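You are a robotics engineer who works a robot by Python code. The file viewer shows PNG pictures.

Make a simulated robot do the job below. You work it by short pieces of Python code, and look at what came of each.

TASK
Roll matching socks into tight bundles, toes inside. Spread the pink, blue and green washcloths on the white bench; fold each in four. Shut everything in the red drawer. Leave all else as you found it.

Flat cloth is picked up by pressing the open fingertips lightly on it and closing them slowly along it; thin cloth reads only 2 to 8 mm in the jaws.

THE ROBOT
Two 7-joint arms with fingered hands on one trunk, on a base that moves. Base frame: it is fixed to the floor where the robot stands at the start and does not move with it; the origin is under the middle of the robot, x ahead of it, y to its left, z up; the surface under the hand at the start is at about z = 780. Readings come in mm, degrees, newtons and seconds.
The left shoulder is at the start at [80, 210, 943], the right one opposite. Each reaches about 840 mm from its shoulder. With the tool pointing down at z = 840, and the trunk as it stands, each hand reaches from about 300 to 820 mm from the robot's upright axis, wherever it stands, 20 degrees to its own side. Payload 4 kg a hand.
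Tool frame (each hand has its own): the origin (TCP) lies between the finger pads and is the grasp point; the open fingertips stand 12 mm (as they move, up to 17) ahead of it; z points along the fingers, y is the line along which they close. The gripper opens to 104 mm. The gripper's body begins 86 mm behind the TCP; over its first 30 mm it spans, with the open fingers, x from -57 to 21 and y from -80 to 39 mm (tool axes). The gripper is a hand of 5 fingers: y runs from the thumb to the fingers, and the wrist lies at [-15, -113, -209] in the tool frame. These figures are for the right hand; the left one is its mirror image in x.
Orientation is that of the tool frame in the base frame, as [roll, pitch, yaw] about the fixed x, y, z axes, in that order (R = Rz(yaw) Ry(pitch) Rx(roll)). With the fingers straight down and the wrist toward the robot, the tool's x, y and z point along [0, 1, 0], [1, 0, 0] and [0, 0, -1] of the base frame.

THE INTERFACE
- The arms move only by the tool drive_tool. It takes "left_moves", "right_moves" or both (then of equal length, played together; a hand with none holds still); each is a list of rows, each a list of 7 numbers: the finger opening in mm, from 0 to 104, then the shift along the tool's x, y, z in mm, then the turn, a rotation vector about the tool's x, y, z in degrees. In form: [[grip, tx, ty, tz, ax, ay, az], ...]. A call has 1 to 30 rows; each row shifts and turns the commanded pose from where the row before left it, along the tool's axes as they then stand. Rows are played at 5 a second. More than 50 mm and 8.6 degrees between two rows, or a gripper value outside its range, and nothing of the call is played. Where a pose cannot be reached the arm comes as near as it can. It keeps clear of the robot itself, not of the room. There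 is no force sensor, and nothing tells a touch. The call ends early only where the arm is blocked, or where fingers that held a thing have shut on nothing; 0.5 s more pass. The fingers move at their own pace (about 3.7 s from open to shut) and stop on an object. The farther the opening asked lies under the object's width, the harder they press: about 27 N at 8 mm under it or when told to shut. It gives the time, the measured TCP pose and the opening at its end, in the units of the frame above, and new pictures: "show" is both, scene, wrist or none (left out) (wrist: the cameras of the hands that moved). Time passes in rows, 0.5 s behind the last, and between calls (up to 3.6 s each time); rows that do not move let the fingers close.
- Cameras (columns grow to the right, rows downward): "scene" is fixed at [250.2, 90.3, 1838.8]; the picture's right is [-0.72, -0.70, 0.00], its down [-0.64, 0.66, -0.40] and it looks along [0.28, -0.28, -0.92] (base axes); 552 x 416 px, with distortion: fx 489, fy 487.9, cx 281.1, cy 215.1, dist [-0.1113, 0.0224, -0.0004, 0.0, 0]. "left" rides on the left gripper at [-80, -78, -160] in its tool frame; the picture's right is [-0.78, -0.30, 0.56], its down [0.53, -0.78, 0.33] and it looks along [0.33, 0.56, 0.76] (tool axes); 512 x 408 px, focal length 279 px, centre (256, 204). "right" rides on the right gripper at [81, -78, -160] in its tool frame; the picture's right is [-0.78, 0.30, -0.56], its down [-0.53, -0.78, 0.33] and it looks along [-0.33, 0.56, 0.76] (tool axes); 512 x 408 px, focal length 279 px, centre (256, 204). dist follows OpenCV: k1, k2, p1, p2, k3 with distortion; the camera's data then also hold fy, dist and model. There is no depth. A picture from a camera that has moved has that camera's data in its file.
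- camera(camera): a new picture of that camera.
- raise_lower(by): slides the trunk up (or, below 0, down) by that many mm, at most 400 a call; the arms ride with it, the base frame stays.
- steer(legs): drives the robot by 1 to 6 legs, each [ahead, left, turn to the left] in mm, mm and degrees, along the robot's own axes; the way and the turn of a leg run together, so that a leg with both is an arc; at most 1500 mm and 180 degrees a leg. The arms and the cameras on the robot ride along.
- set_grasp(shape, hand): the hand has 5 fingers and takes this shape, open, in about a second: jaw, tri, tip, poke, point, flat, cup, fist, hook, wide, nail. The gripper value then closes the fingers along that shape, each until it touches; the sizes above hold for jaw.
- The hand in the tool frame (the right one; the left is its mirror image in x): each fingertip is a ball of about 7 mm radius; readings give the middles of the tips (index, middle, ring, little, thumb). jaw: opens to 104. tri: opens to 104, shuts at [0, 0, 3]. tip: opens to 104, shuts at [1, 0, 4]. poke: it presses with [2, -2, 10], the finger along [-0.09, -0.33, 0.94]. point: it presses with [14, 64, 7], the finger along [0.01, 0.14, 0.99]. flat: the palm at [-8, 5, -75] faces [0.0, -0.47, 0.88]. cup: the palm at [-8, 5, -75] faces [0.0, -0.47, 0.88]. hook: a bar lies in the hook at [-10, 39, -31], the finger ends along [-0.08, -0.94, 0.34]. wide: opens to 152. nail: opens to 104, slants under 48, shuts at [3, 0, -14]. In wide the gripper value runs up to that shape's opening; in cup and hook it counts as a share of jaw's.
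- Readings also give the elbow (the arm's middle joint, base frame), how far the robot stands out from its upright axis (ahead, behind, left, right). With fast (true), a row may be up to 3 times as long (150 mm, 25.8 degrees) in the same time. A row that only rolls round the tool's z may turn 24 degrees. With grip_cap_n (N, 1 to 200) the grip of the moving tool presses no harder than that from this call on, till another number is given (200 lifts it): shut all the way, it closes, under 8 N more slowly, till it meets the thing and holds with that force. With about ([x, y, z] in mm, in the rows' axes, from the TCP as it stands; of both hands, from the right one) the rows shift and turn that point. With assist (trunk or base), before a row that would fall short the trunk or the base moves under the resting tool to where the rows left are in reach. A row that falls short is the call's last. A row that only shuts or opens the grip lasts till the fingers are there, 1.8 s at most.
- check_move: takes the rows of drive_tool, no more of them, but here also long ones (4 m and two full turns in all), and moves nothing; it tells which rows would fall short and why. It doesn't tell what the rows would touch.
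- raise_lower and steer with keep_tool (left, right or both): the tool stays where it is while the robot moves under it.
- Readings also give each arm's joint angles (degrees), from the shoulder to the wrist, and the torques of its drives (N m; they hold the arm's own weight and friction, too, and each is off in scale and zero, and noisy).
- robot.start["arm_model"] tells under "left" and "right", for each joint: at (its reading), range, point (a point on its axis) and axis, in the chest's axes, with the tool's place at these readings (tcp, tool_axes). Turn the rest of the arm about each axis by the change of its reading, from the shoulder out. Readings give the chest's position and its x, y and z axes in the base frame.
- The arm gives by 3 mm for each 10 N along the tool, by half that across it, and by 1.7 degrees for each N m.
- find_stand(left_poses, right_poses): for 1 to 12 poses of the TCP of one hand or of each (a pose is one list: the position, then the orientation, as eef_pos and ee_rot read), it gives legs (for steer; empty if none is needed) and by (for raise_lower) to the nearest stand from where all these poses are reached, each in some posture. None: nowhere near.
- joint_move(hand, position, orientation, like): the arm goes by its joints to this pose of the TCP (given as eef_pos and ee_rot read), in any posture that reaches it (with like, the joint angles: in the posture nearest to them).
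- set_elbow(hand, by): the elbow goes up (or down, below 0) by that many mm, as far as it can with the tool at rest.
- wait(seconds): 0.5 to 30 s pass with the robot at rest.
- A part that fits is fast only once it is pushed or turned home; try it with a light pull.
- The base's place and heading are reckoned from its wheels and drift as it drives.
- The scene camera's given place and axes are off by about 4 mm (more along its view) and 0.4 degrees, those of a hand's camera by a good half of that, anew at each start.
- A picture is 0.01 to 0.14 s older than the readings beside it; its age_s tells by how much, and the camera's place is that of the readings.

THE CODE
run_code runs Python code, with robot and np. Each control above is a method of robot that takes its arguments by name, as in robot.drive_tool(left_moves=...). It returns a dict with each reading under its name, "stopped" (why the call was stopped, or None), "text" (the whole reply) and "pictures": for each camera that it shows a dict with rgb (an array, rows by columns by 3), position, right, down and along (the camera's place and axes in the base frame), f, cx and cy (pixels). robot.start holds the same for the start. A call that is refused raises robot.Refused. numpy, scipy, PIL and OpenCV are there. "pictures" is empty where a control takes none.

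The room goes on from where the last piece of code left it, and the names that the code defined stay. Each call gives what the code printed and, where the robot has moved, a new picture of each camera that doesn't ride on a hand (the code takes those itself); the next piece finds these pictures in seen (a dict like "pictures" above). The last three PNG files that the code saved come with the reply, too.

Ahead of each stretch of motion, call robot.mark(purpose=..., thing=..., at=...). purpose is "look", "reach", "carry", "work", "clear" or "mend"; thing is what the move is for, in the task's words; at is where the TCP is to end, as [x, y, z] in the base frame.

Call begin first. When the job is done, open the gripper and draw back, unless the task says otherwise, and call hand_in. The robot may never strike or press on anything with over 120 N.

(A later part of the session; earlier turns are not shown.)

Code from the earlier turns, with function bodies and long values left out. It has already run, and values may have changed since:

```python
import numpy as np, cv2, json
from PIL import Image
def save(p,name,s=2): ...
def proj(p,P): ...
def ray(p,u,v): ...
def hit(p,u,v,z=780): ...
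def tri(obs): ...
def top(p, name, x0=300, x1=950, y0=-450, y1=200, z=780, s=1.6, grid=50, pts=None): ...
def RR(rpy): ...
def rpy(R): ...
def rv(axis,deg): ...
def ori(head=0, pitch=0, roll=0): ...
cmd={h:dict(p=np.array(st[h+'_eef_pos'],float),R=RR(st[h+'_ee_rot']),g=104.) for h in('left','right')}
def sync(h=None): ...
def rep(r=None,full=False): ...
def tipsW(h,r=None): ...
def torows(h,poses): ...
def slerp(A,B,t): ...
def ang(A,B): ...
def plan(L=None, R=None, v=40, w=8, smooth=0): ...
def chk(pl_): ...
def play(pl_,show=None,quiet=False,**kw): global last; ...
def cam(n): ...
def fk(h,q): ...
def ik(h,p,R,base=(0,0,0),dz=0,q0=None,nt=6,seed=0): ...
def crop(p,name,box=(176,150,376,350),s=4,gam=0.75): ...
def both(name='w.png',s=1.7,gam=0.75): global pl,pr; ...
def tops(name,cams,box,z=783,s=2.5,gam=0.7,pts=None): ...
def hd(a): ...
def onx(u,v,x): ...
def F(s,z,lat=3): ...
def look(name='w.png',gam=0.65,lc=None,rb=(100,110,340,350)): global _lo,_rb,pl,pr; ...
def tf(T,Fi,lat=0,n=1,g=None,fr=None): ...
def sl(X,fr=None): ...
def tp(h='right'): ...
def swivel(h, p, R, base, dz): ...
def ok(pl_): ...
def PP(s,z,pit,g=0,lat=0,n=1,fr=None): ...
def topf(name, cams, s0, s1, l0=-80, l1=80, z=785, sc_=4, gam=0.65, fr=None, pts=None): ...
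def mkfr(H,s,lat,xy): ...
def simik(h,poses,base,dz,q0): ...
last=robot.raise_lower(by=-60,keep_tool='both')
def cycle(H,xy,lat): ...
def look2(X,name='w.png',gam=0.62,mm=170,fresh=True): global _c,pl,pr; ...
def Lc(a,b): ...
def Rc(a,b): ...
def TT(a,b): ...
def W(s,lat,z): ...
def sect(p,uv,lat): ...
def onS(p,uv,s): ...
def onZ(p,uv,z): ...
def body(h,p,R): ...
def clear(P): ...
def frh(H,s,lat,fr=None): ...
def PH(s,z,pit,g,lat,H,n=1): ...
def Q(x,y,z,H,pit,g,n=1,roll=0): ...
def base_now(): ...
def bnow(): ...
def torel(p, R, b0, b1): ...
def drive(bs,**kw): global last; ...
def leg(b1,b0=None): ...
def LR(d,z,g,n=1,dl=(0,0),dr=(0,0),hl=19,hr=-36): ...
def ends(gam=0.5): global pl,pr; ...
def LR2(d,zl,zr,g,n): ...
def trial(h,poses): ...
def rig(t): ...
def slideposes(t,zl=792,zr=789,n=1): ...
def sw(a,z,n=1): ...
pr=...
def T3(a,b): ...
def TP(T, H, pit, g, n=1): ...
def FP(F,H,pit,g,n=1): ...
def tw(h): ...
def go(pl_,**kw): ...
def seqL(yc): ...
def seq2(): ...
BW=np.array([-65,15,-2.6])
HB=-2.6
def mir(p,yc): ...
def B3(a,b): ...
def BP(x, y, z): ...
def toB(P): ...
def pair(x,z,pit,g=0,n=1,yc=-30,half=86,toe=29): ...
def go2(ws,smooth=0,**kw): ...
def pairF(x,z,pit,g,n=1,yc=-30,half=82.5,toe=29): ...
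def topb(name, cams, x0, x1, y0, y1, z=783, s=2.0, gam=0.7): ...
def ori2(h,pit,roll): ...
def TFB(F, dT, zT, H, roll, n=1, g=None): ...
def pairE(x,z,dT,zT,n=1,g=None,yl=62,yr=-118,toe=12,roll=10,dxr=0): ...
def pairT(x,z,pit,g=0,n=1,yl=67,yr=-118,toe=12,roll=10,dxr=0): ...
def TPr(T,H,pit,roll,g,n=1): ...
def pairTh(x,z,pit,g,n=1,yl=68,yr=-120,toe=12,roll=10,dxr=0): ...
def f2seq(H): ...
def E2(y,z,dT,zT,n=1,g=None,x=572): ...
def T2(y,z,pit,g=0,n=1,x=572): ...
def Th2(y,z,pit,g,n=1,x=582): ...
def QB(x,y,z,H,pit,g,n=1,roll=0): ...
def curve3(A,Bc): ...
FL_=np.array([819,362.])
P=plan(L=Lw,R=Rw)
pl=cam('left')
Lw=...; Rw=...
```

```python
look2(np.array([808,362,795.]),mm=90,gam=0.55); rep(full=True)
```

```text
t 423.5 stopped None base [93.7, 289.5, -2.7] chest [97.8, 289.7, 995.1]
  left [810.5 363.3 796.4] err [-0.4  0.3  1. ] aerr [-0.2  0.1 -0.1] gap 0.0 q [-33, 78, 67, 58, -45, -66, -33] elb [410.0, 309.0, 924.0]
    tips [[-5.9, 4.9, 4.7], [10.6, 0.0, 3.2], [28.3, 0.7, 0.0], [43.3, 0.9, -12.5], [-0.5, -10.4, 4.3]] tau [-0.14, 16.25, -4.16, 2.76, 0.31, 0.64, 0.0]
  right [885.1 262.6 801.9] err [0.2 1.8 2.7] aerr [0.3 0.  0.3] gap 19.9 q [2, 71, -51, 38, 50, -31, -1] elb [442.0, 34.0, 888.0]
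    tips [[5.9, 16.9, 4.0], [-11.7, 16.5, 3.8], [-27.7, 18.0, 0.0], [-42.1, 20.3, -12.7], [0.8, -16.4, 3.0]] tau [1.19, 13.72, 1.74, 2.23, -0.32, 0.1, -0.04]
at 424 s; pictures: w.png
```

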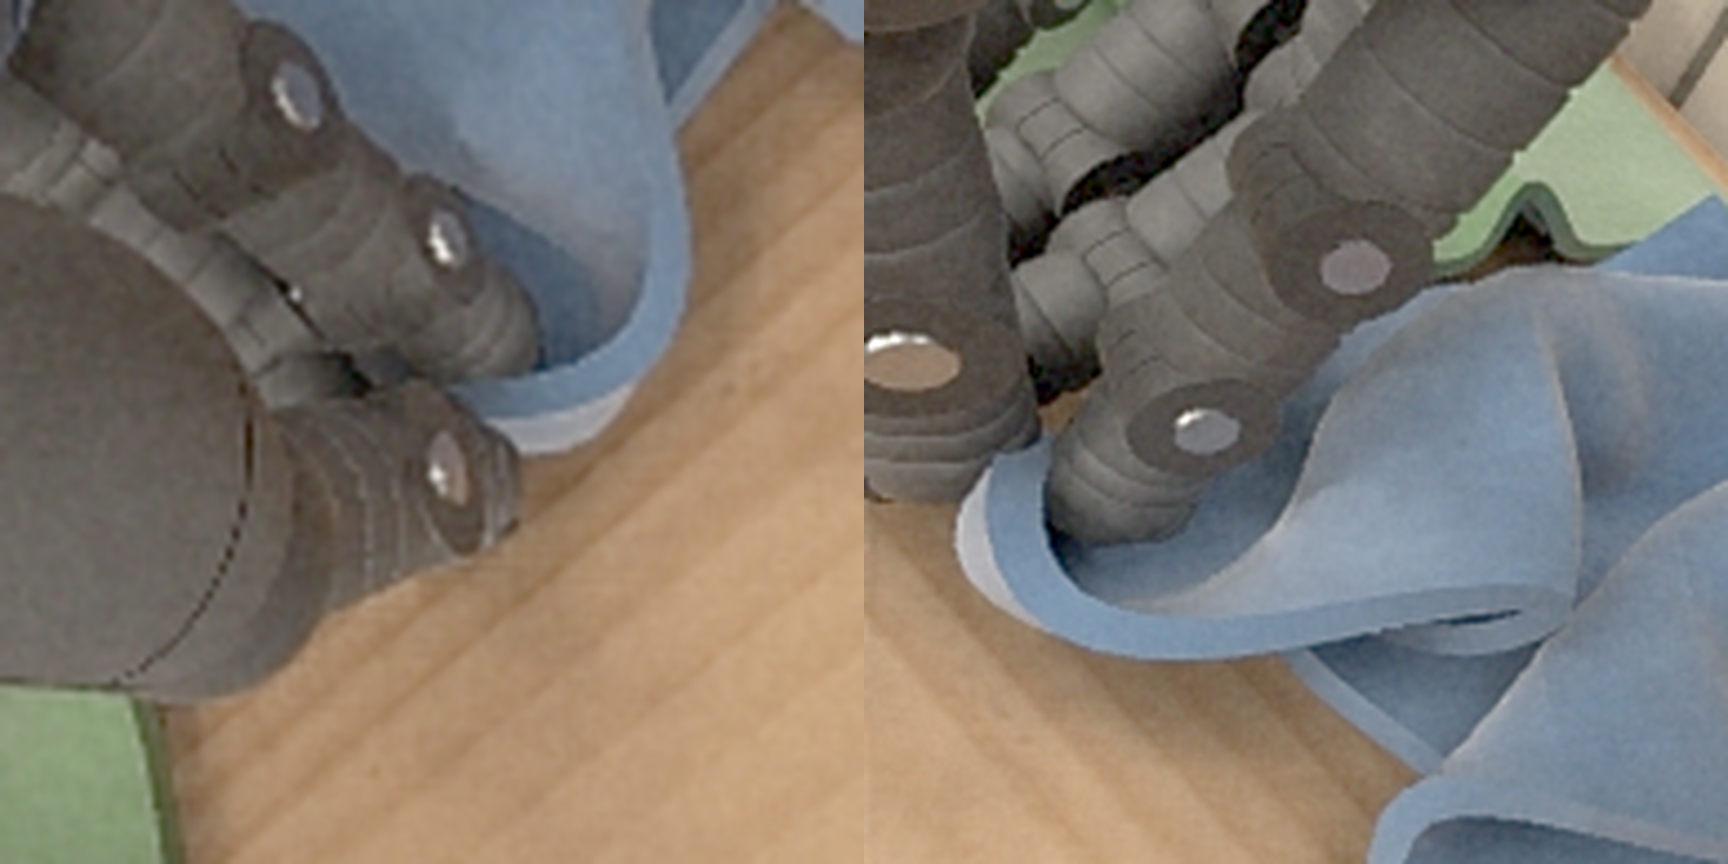

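```python
Rw=[TP([870,225,788.5],22,28,20,2),TP([866,180,788.5],20,28,20,3),TP([862,138,788.5],18,28,20,3)]
robot.mark(purpose='work',thing='blue washcloth',at=[float(x) for x in Rw[-1][0]])
go(plan(R=Rw)); look2(np.array([830,250,795.]),mm=300); sc=cam('scene')
```

```text
right tips [[890, 155, 807], [895, 138, 807], [899, 123, 811], [900, 108, 823], [862, 139, 791]] gap 19.0 err [0.3 1.5 3.1] q [17, 66, -49, 50, 48, -36, -3] elb [413.0, -28.0, 863.0] t 426.0
at 426 s; pictures: scene, w.png
```

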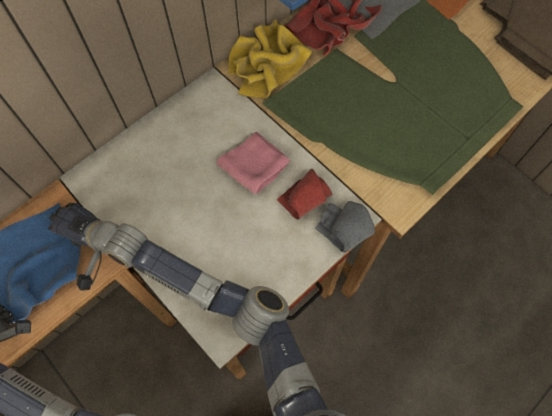

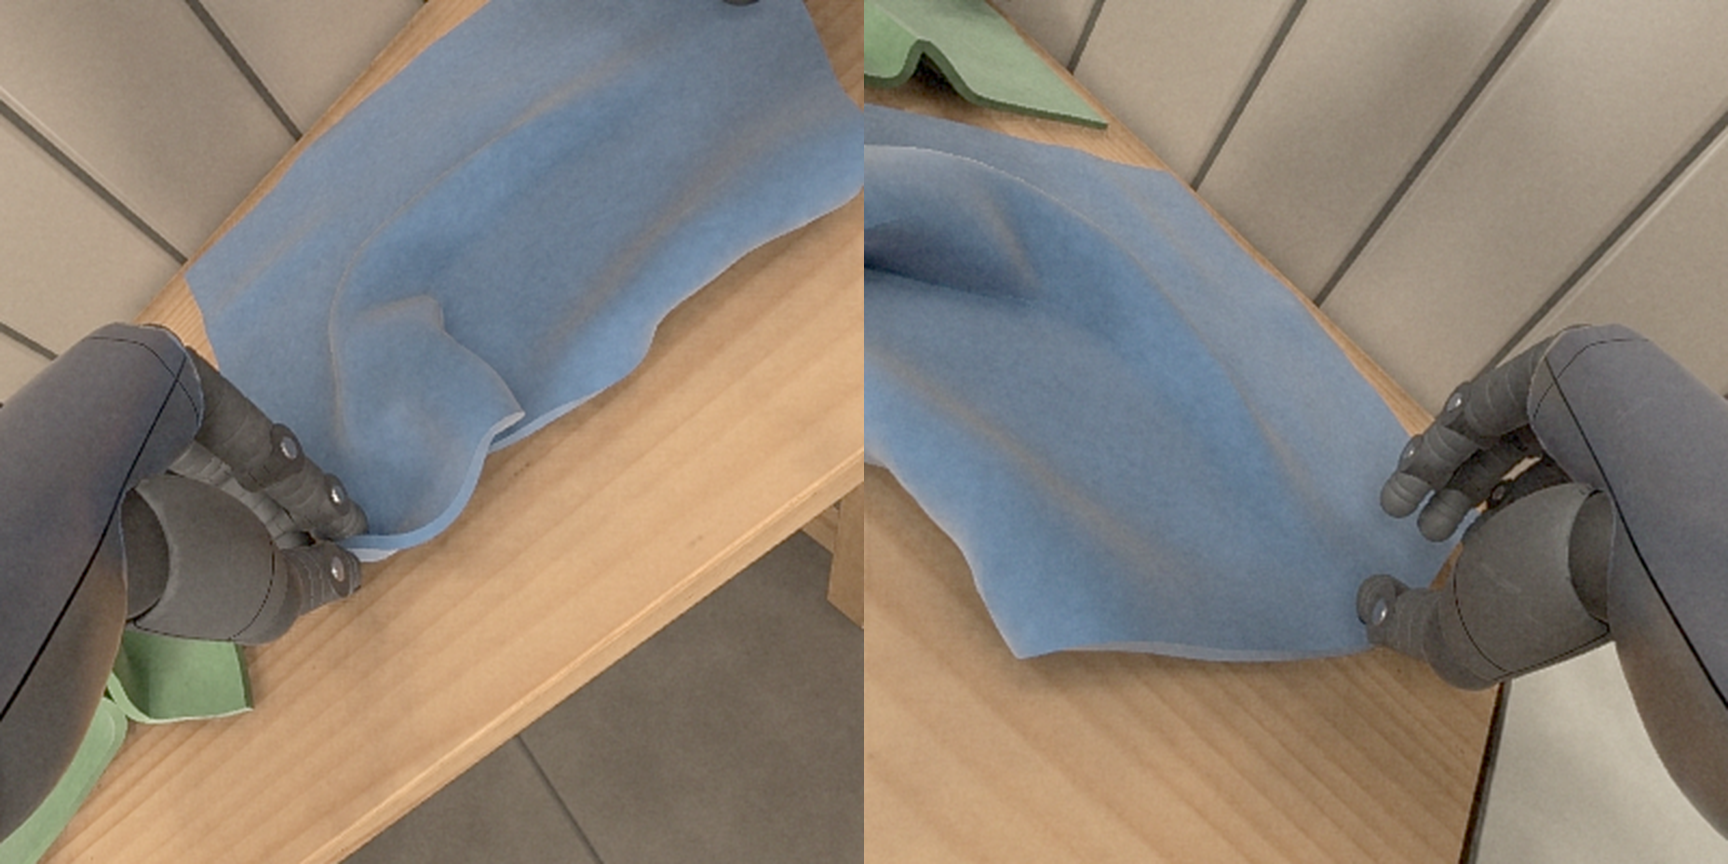

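```python
tops('t.png',[pl,pr,sc],(740,1030,70,400),z=786,s=2.)
a=crop(pr,None,(40,130,300,340),3.3,0.55); b=crop(pl,None,(250,60,510,270),3.3,0.55)
im=Image.new('RGB',(a.width*2,a.height)); im.paste(b,(0,0)); im.paste(a,(a.width,0)); im.save('u.png')
```

```text
at 426 s; pictures: t.png, u.png
```

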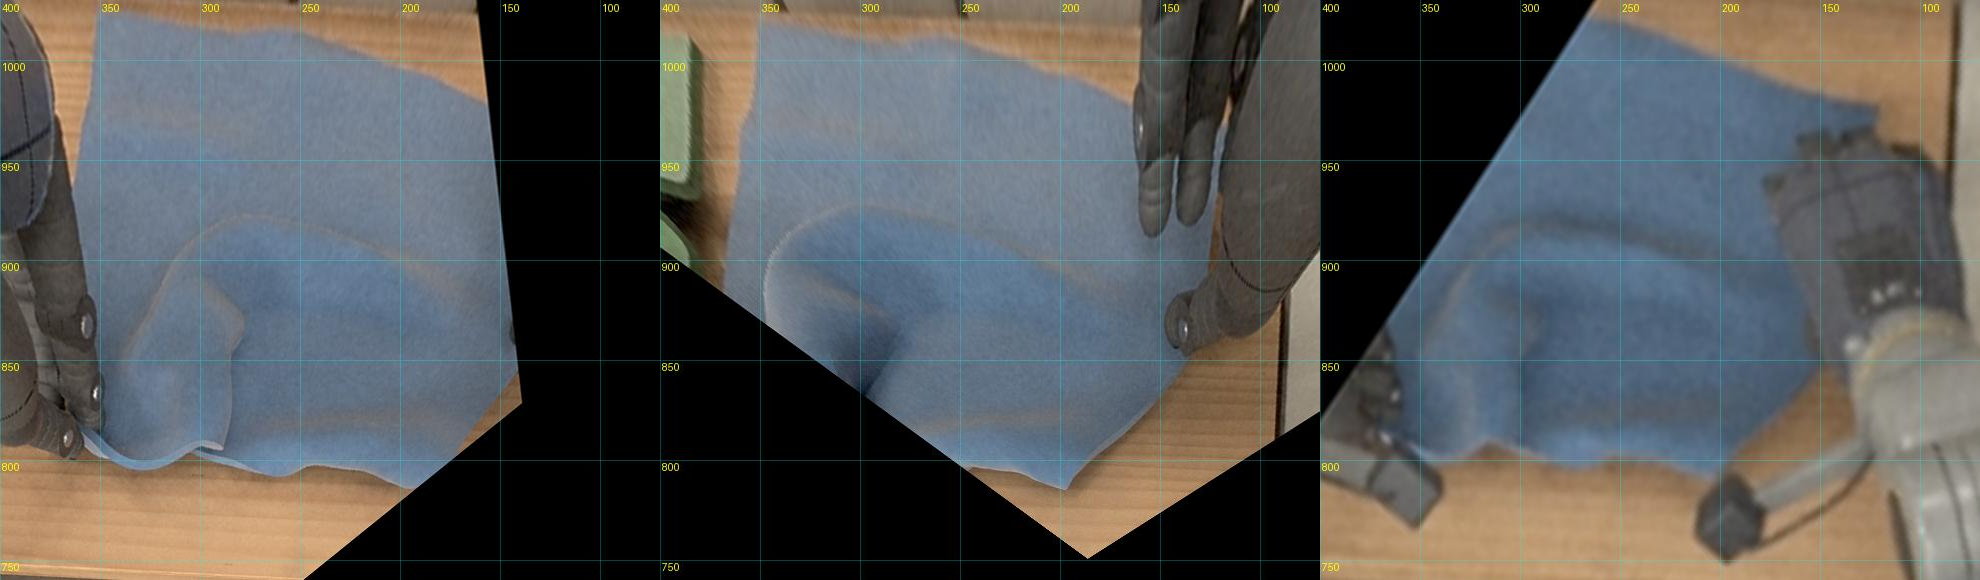

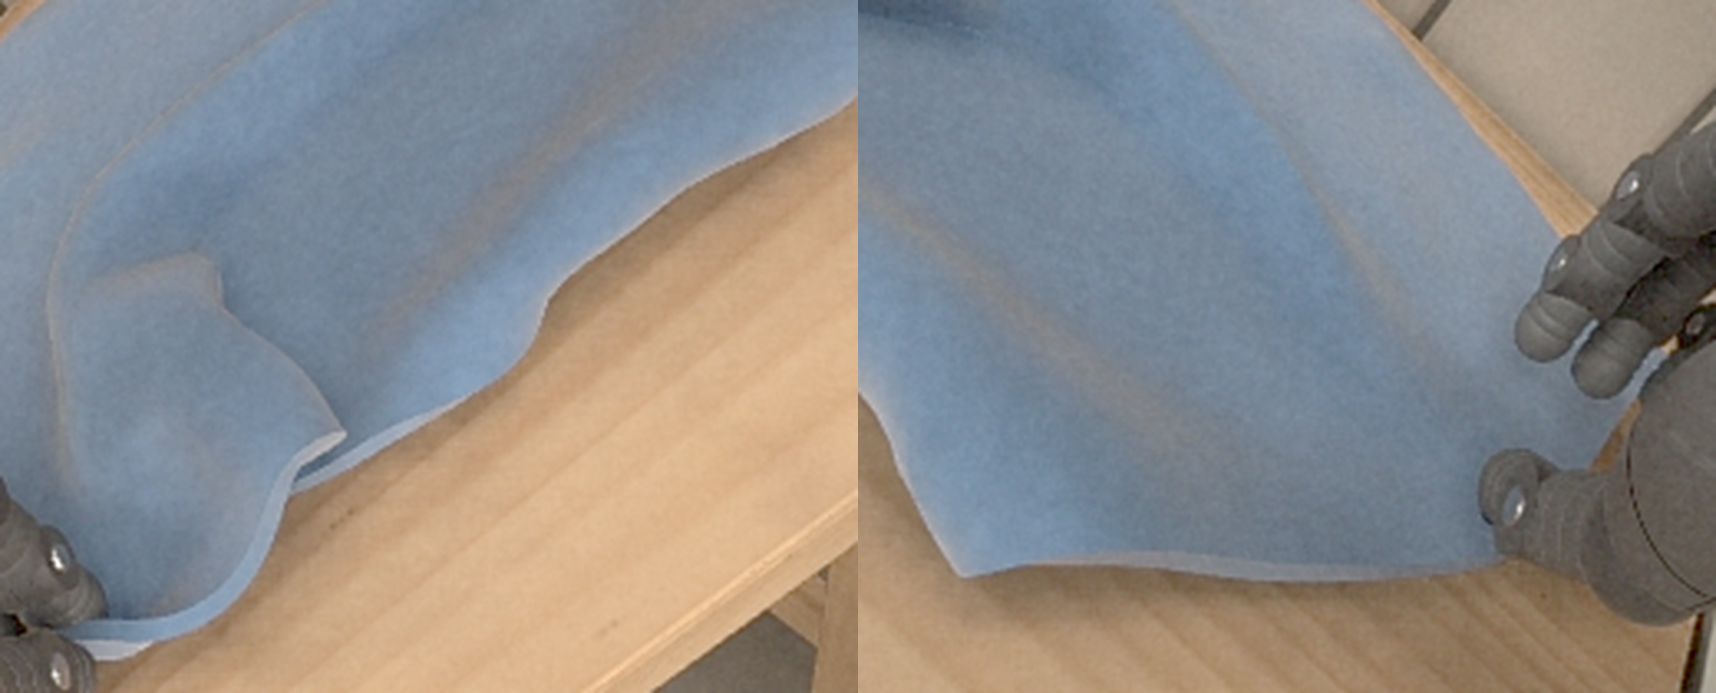

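```python
Rw=[TP([902,134,788.5],18,28,20,4)]
robot.mark(purpose='work',thing='blue washcloth',at=[float(x) for x in Rw[-1][0]])
go(plan(R=Rw)); both(); sc=cam('scene'); tops('t.png',[pl,pr,sc],(740,1030,70,400),z=786,s=2.)
```

```text
right tips [[929, 149, 807], [934, 133, 807], [939, 117, 811], [940, 102, 823], [900, 134, 791]] gap 20.6 err [-0.2  0.2  3.2] q [10, 73, -47, 31, 60, -31, -17] elb [438.0, 0.0, 896.0] t 427.3
at 427 s; pictures: scene, w.png, t.png
```

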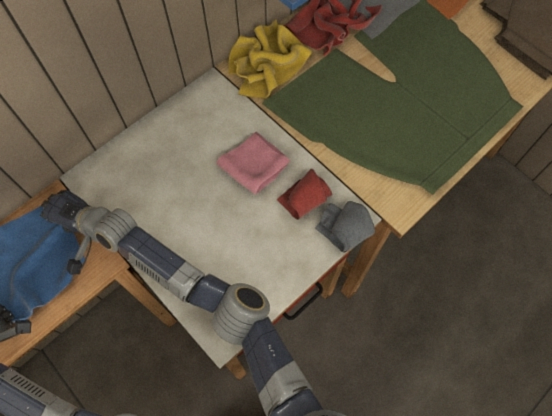

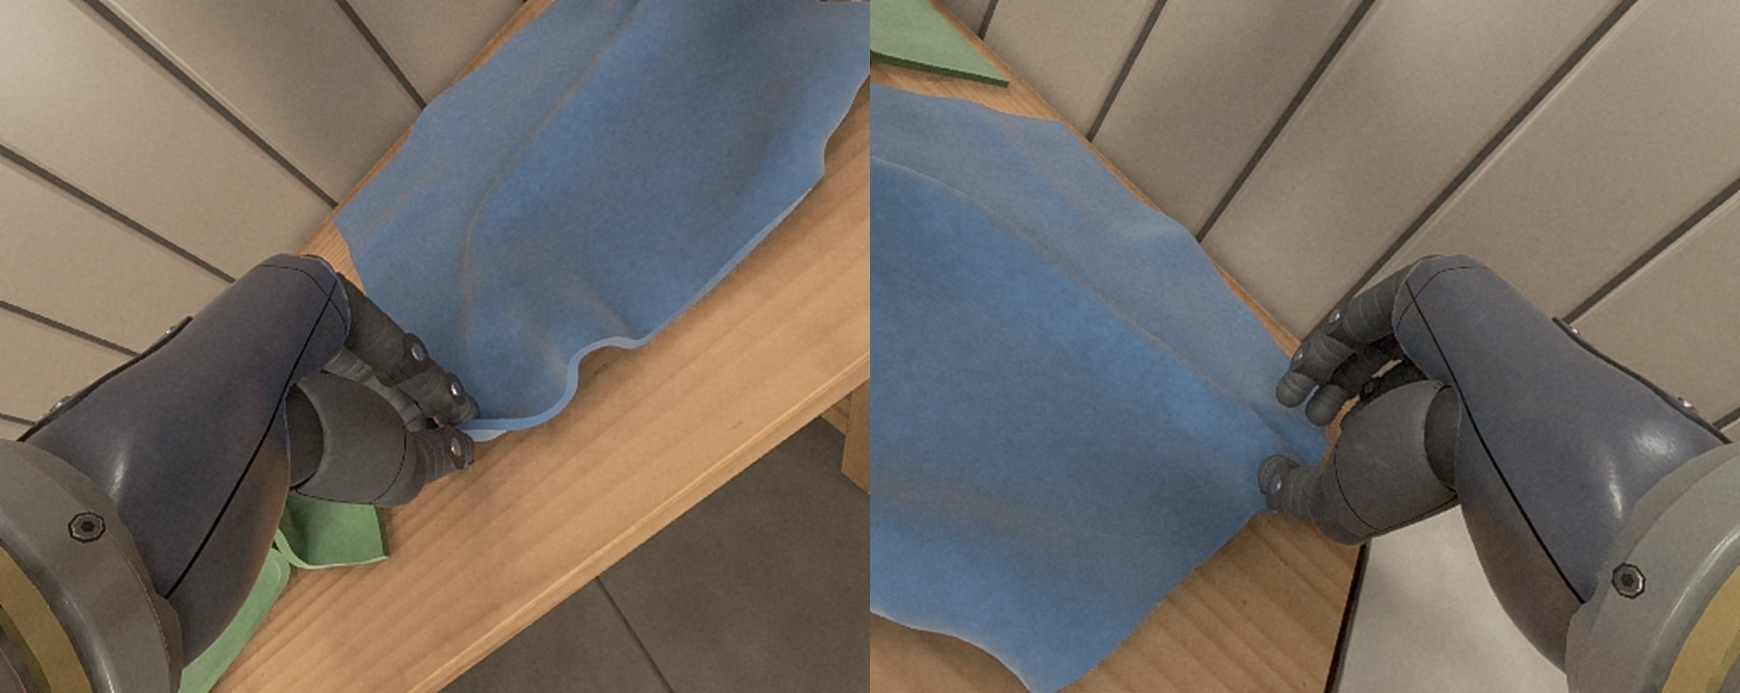

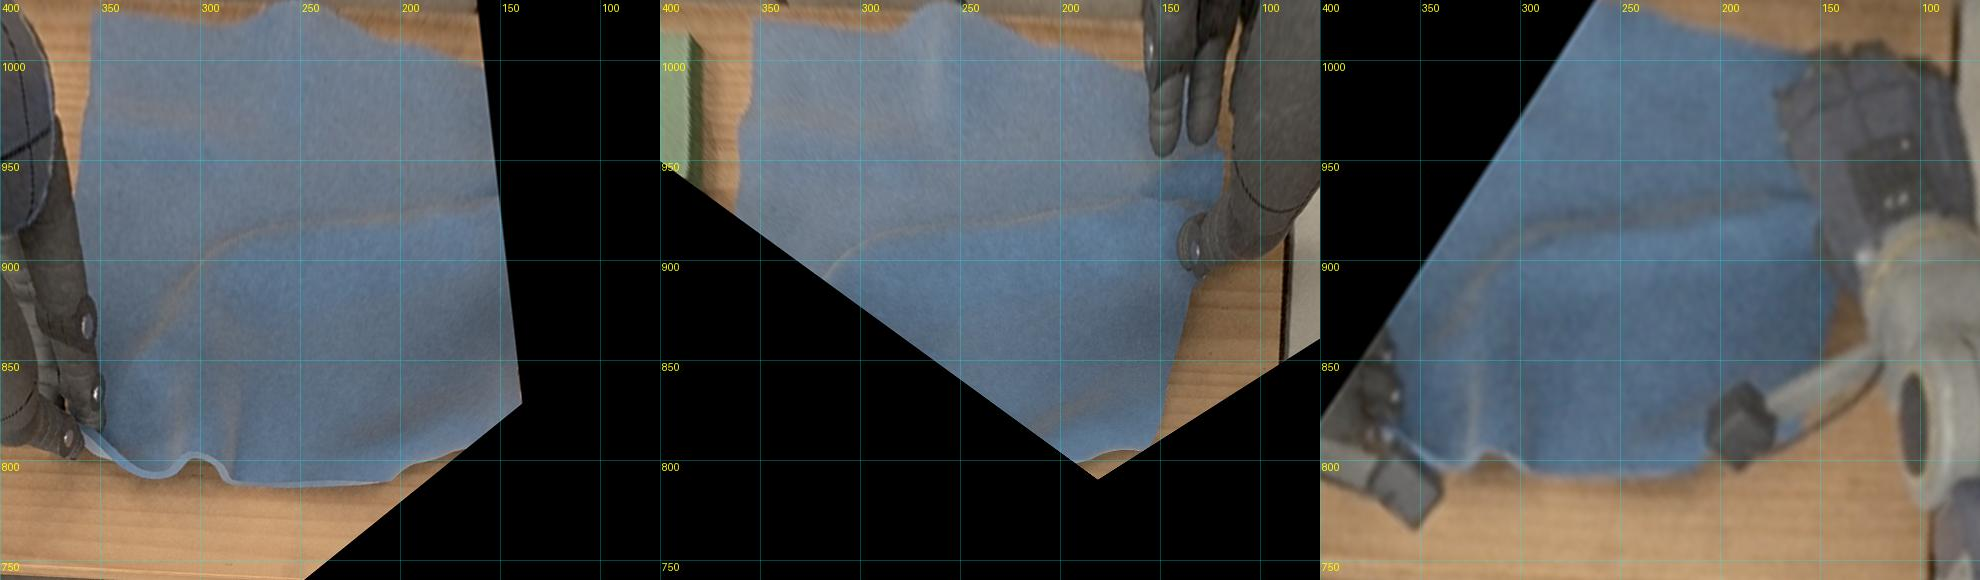

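```python
FR_=np.array([838,171.])
Rw=[TP([898,136,815],18,22,26,2),TFB([850,166,828],52,822,16,0),TFB([*FR_,808],58,806,15,0),TFB([*FR_,792],58,790,15,0,3)]
P=plan(R=Rw); print(len(P['right']),ok(P),clear(P))
robot.mark(purpose='reach',thing='blue washcloth',at=[float(x) for x in Rw[-1][0]])
go(P); look2(np.array([815,175,792.]),mm=150)
```

```text
9 True [97, 95, 78, 63, 53, 41, 40, 39, 39]
   right tips [[838, 177, 791], [842, 161, 792], [846, 144, 796], [851, 129, 809], [783, 157, 789]] gap 41.2 err [0.6 0.  0.4] q [13, 76, -56, 50, 50, -65, 11] elb [437.0, -20.0, 913.0] t 429.4
at 430 s; pictures: scene, w.png
```

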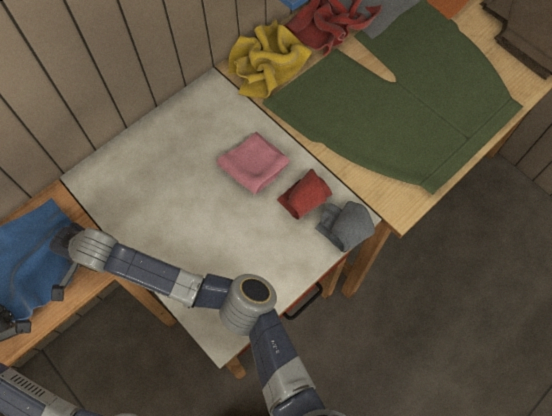

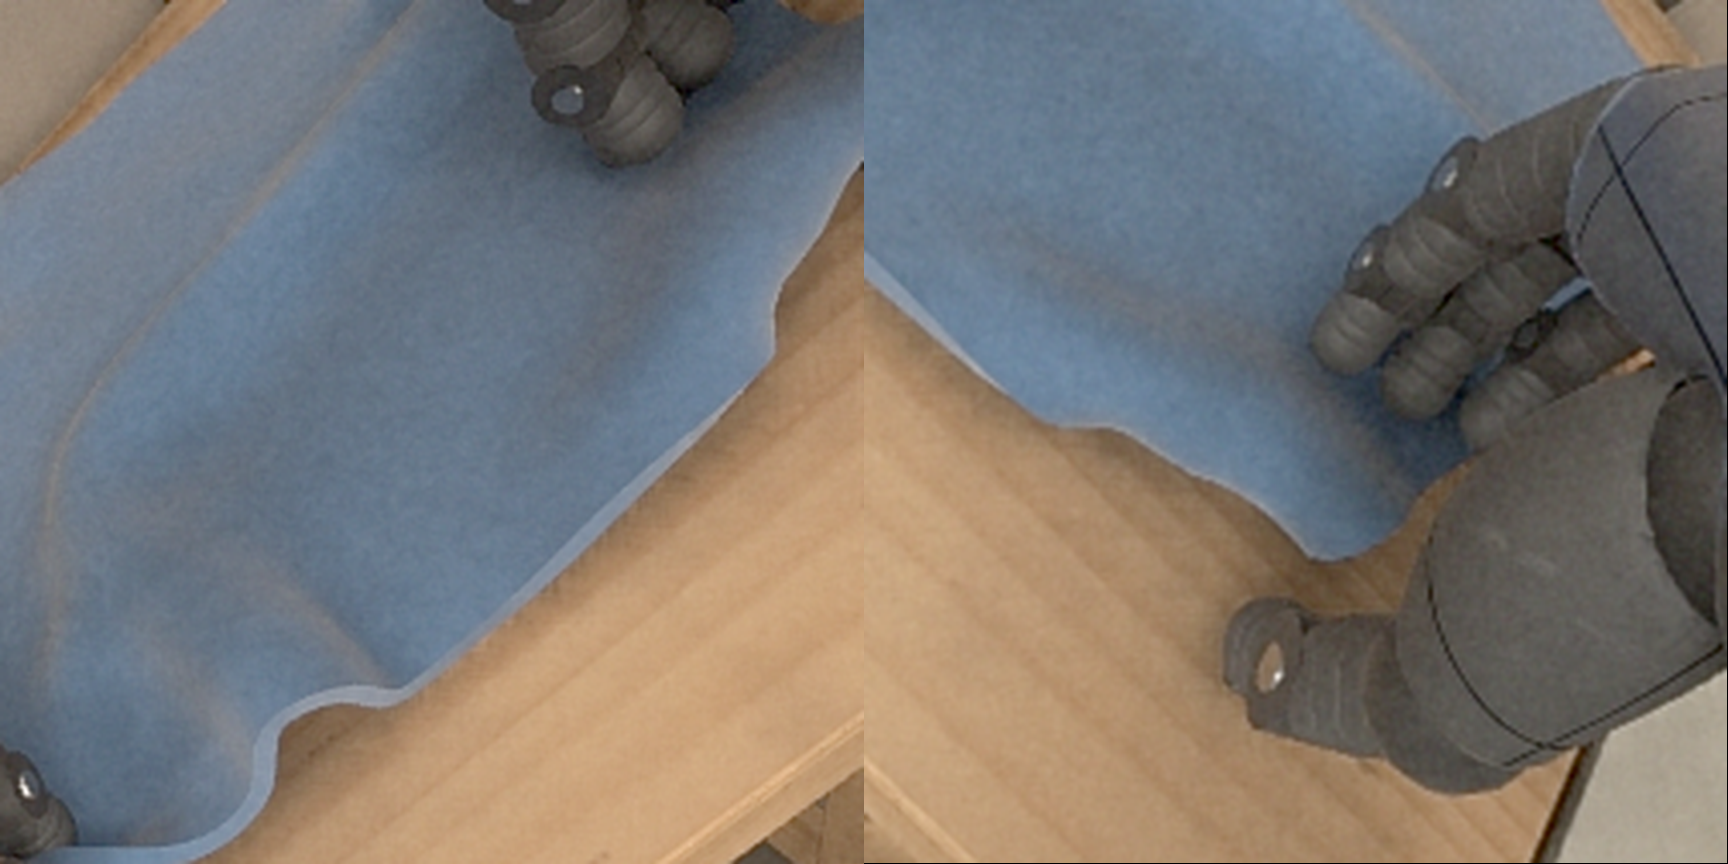

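```python
rep()
both()
```

```text
t 429.4 stopped None base [93.7, 289.5, -2.7] chest [98.5, 289.3, 995.9]
  left [810.8 363.  796.1] err [-0.1 -0.   0.7] aerr [-0.2  0.1 -0.1] gap 0.0 q [-33, 78, 67, 58, -44, -66, -33] elb [410.0, 309.0, 925.0]
  right [810.9 163.6 794.6] err [0.6 0.  0.4] aerr [ 0.2 -0.1 -0.1] gap 41.2 q [13, 76, -56, 50, 50, -65, 11] elb [437.0, -20.0, 913.0]
at 431 s; pictures: w.png
```

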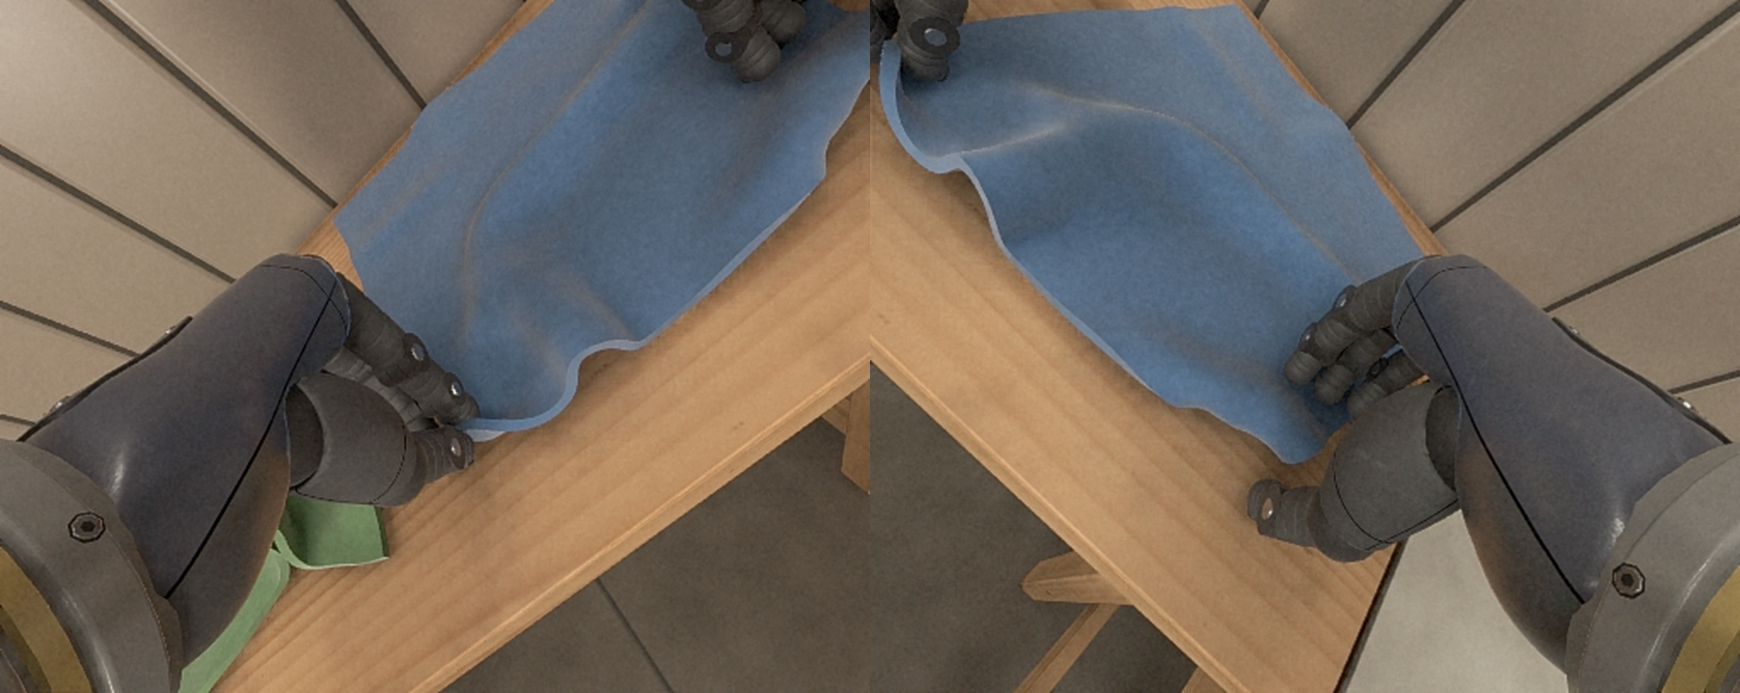

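```python
robot.mark(purpose='reach',thing='blue washcloth',at=[825,167,795])
a=TFB([838,171,791.5],34,790,15,0,5); b=TFB([838,171,792],17,792,15,0,4,g=0)
P=plan(R=[a,b,(None,None,0,2)])
print(clear(P))
r=go(P); rep(full=True)
look2([825,167,795])
```

```text
[38, 38, 38, 38, 37, 37, 37, 37, 37, 37, 37]
   right tips [[838, 177, 793], [844, 162, 792], [844, 143, 796], [850, 129, 808], [822, 168, 794]] gap 11.4 err [ 0.1  0.  -0. ] q [10, 78, -55, 42, 50, -62, 8] elb [445.0, -3.0, 922.0] t 433.7
t 433.7 stopped None base [93.7, 289.5, -2.7] chest [98.5, 289.3, 995.9]
  left [810.8 363.  796.1] err [-0.1 -0.   0.7] aerr [-0.2  0.1 -0.1] gap 0.0 q [-33, 78, 67, 58, -44, -66, -33] elb [410.0, 309.0, 925.0]
    tips [[-7.3, 4.8, 5.6], [11.1, -1.9, 3.1], [28.3, 0.7, 0.0], [43.3, 0.9, -12.5], [0.4, -6.5, 4.7]] tau [-0.51, 16.05, -4.06, 2.71, 0.38, 0.67, -0.05]
  right [830.1 168.9 795.2] err [ 0.1  0.  -0. ] aerr [-0.  0.  0.] gap 11.4 q [10, 78, -55, 42, 50, -62, 8] elb [445.0, -3.0, 922.0]
    tips [[5.9, 10.0, 3.0], [-10.8, 11.7, 3.6], [-28.2, 6.6, -0.1], [-43.9, 9.9, -12.1], [1.4, -7.8, 0.5]] tau [0.23, 15.44, 3.51, 3.18, -0.2, 0.65, 0.1]
at 434 s; pictures: scene, w.png
```

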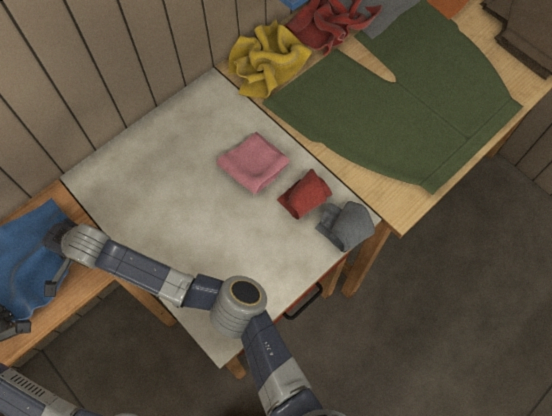

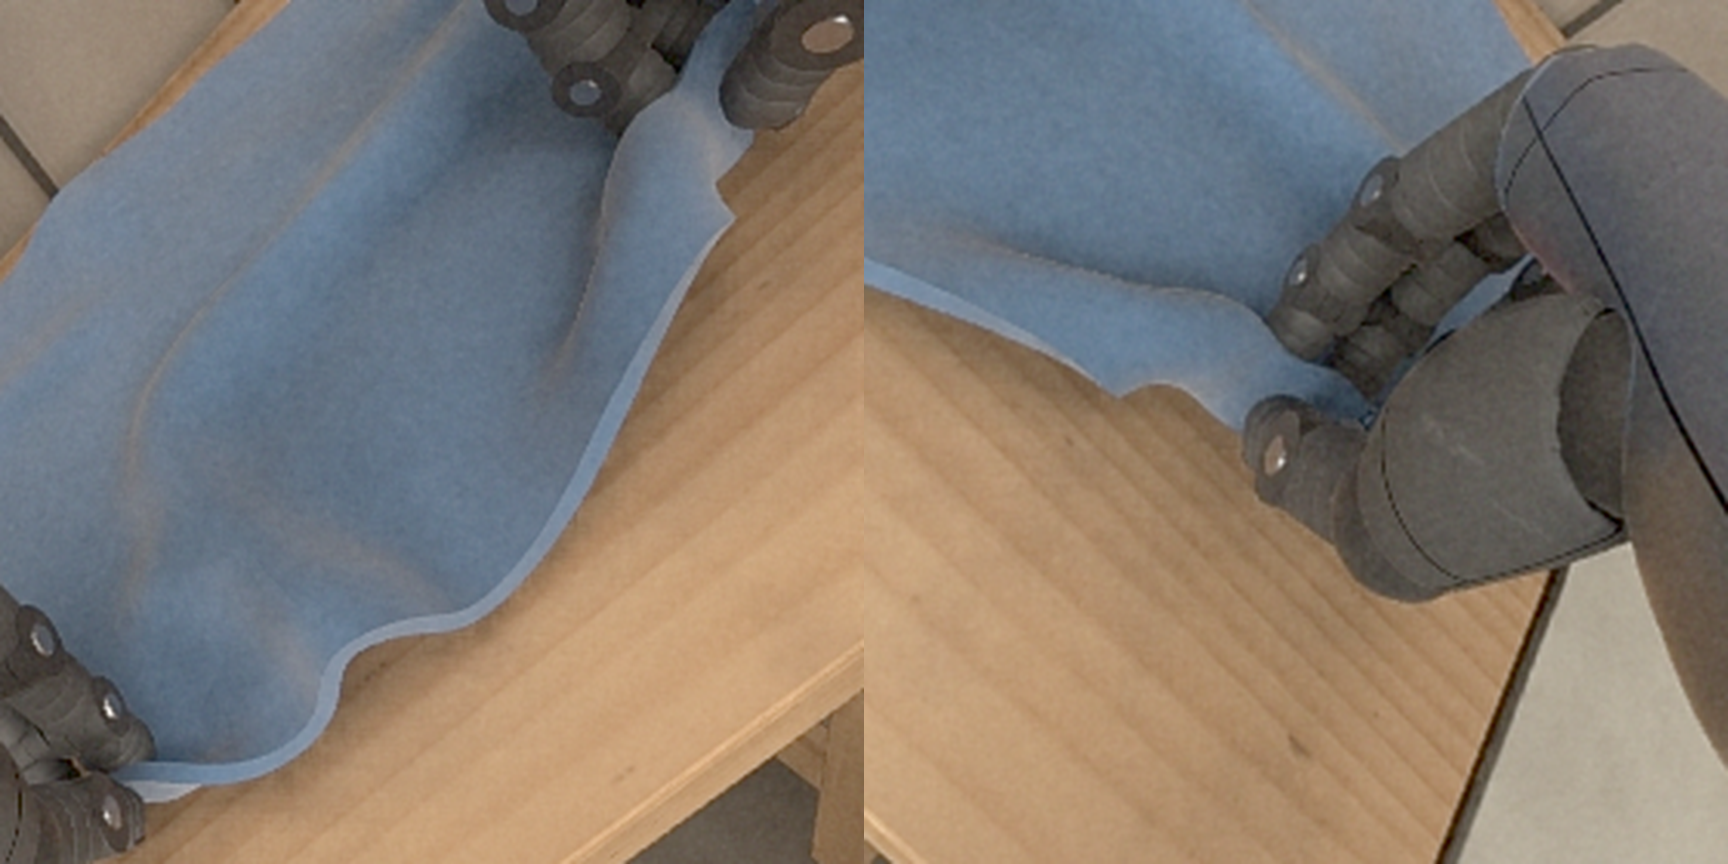

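```python
robot.mark(purpose='carry',thing='blue washcloth',at=[800,360,860])
print(cmd['left']['p'],cmd['right']['p'], cmd['left']['R'][:,2],cmd['right']['R'][:,2])
ws=[((np.array([811,363,806.]),None,0,2),(np.array([830,169,803.]),None,0,2)),
    ((np.array([808,361,850.]),ori(-20,6),0,3),(np.array([824,167,835.]),ori(19,6),0,3))]
go2(ws); rep(full=True); both()
```

```text
[810.9 363.  795.4] [830.  168.9 795.2] [ 0.1 -0.  -1. ] [ 0.1  0.  -1. ]
rows 5 clear 36
   left tips [[810, 352, 846], [811, 372, 848], [818, 387, 851], [822, 402, 863], [802, 364, 846]] gap 0.0 err [-0.7  0.1  1. ] q [-32, 84, 65, 58, -44, -73, -39] elb [419.0, 312.0, 955.0] t 435.9
   right tips [[832, 177, 833], [839, 161, 834], [840, 143, 836], [846, 130, 848], [816, 166, 834]] gap 11.0 err [0.2 0.2 0.4] q [12, 80, -55, 46, 54, -64, 4] elb [443.0, -17.0, 935.0] t 435.9
t 435.9 stopped None base [93.7, 289.5, -2.7] chest [98.7, 289.3, 995.9]
  left [807.3 361.1 851. ] err [-0.7  0.1  1. ] aerr [-0.1  0.1 -0.1] gap 0.0 q [-32, 84, 65, 58, -44, -73, -39] elb [419.0, 312.0, 955.0]
    tips [[-7.3, 4.8, 5.6], [11.8, -0.7, 2.8], [28.3, 0.7, 0.0], [43.3, 0.9, -12.5], [0.4, -6.5, 4.7]] tau [-0.62, 17.09, -4.46, 2.6, 0.48, 0.67, 0.01]
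  right [824.2 167.2 835.4] err [0.2 0.2 0.4] aerr [ 0.2 -0.  -0.1] gap 11.0 q [12, 80, -55, 46, 54, -64, 4] elb [443.0, -17.0, 935.0]
    tips [[6.4, 10.2, 3.6], [-10.2, 11.6, 2.8], [-28.2, 6.6, -0.1], [-41.9, 9.8, -12.2], [1.4, -7.8, 0.5]] tau [0.02, 15.68, 4.29, 2.52, -0.11, 0.63, 0.06]
at 436 s; pictures: scene, w.png
```

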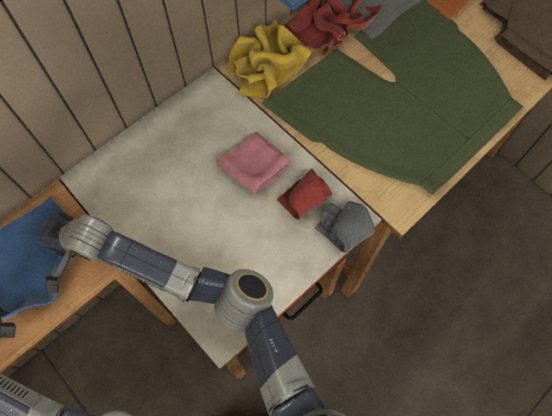

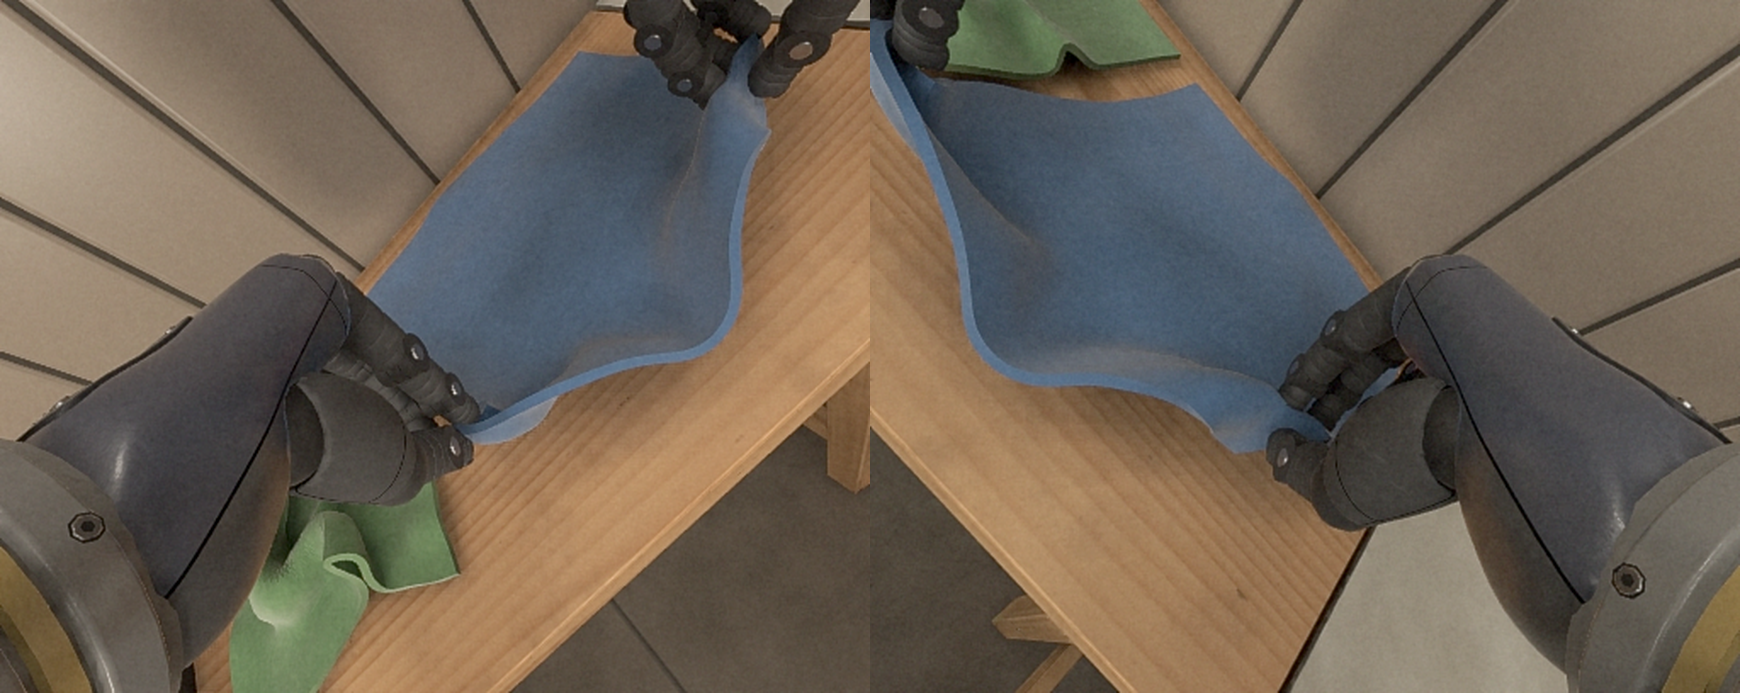

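```python
def pb(xl,zl,xr,zr,pit,g=0,n=1,yl=88,yr=-109,toe=27):
    return (BP(xl,yl,zl),ori(HB-toe,pit),g,n),(BP(xr,yr,zr),ori(HB+toe,pit),g,n)
e=pb(668,1045,668,1005,25)
b0=bnow()
eL=torel(e[0][0],e[0][1],b0,BW); eR=torel(e[1][0],e[1][1],b0,BW)
print(eL[0],eR[0])
robot.mark(purpose='carry',thing='blue washcloth',at=eL[0].tolist())
ws=[((np.array([812,350,950.]),ori(-25,16),0),(np.array([818,153,918.]),ori(22,16),0)),
    ((eL[0],eL[1],0),(eR[0],eR[1],0))]
P=plan(L=[w[0] for w in ws],R=[w[1] for w in ws],v=28,smooth=1); print(clear(P))
assert min(clear(P))>8
go(P); rep(full=True); both()
```

```text
[ 830.1  330.8 1045. ] [ 820.8  134.  1005. ]
[68, 78, 88, 98, 107, 116, 125, 134]
   left tips [[832, 321, 1043], [836, 341, 1043], [844, 355, 1046], [847, 371, 1058], [826, 333, 1039]] gap 0.0 err [-0.8  0.2  1.2] q [-28, 101, 62, 52, -36, -74, -45] elb [429.0, 326.0, 1043.0] t 438.6
   right tips [[828, 145, 1006], [836, 129, 1007], [836, 112, 1008], [840, 97, 1020], [815, 134, 1002]] gap 9.5 err [-0.4  0.2  0.1] q [21, 87, -44, 57, 61, -63, -3] elb [432.0, -59.0, 968.0] t 438.6
t 438.6 stopped None base [93.7, 289.5, -2.7] chest [98.6, 289.1, 996.6]
  left [ 829.3  331.  1046.2] err [-0.8  0.2  1.2] aerr [-0.1  0.2  0.3] gap 0.0 q [-28, 101, 62, 52, -36, -74, -45] elb [429.0, 326.0, 1043.0]
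    tips [[-7.3, 4.8, 5.6], [11.8, -0.7, 2.8], [28.3, 0.7, 0.0], [43.3, 0.9, -12.5], [0.4, -6.5, 4.7]] tau [-0.48, 16.44, -3.81, 1.73, 0.79, 0.81, -0.04]
  right [ 820.4  134.2 1005.1] err [-0.4  0.2  0.1] aerr [0.1 0.4 0. ] gap 9.5 q [21, 87, -44, 57, 61, -63, -3] elb [432.0, -59.0, 968.0]
    tips [[7.1, 10.8, 3.8], [-11.4, 12.0, 2.9], [-27.2, 6.3, -0.9], [-42.1, 8.3, -12.3], [2.1, -5.9, 0.8]] tau [-0.16, 15.49, 4.65, 2.52, -0.03, 0.83, 0.12]
at 439 s; pictures: scene, w.png
```

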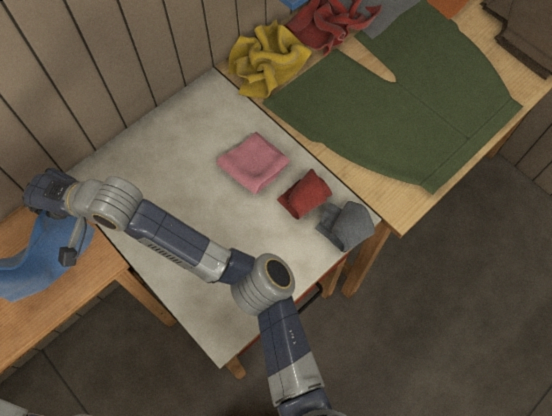

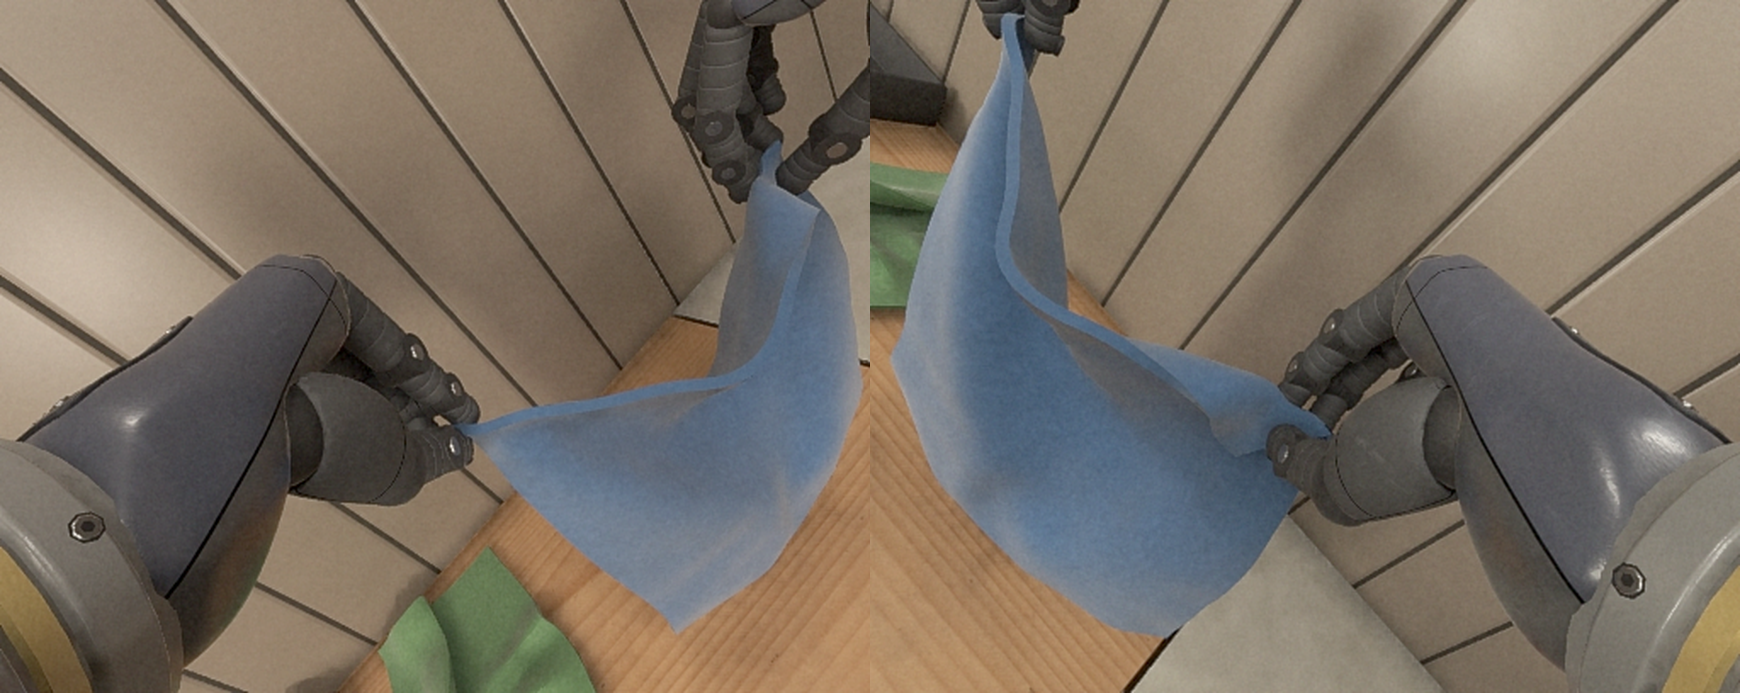

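```python
print(B3((679,634),(893,357)))
print(B3((757,368),(1003,262)))
print(B3((818,208),(1212,423)))
print(B3((470,428),(1012,18)))
```

```text
(array([823., 327., 830.]), 1.6)
(array([ 769.,  241., 1007.]), 1.5)
(array([ 790.,  160., 1006.]), 2.6)
(array([ 820.,  322., 1045.]), 2.7)
at 439 s; pictures: none, as the robot has not moved
```

```python
robot.mark(purpose='carry',thing='blue washcloth',at=BP(668,88,1045).tolist())
r=drive([BW]); rep(); both()
print(toB(cmd['left']['p']),toB(cmd['right']['p']))
```

```text
[[-146. -282.    0.]] None [-60.6, 18.1, -3.0] 441.4
t 441.4 stopped None base [-60.6, 18.1, -3.0] chest [-58.3, 14.4, 996.6]
  left [ 672.    56.5 1046.5] err [0. 0. 0.] aerr [0. 0. 0.] gap 0.0 q [-28, 101, 62, 52, -36, -75, -45] elb [273.0, 53.0, 1043.0]
  right [ 663.9 -140.3 1005.9] err [0. 0. 0.] aerr [0. 0. 0.] gap 9.5 q [21, 87, -44, 57, 61, -63, -3] elb [275.0, -333.0, 968.0]
[ 668.7   86.9 1046.5] [ 669.6 -110.  1005.9]
at 442 s; pictures: scene, w.png
```

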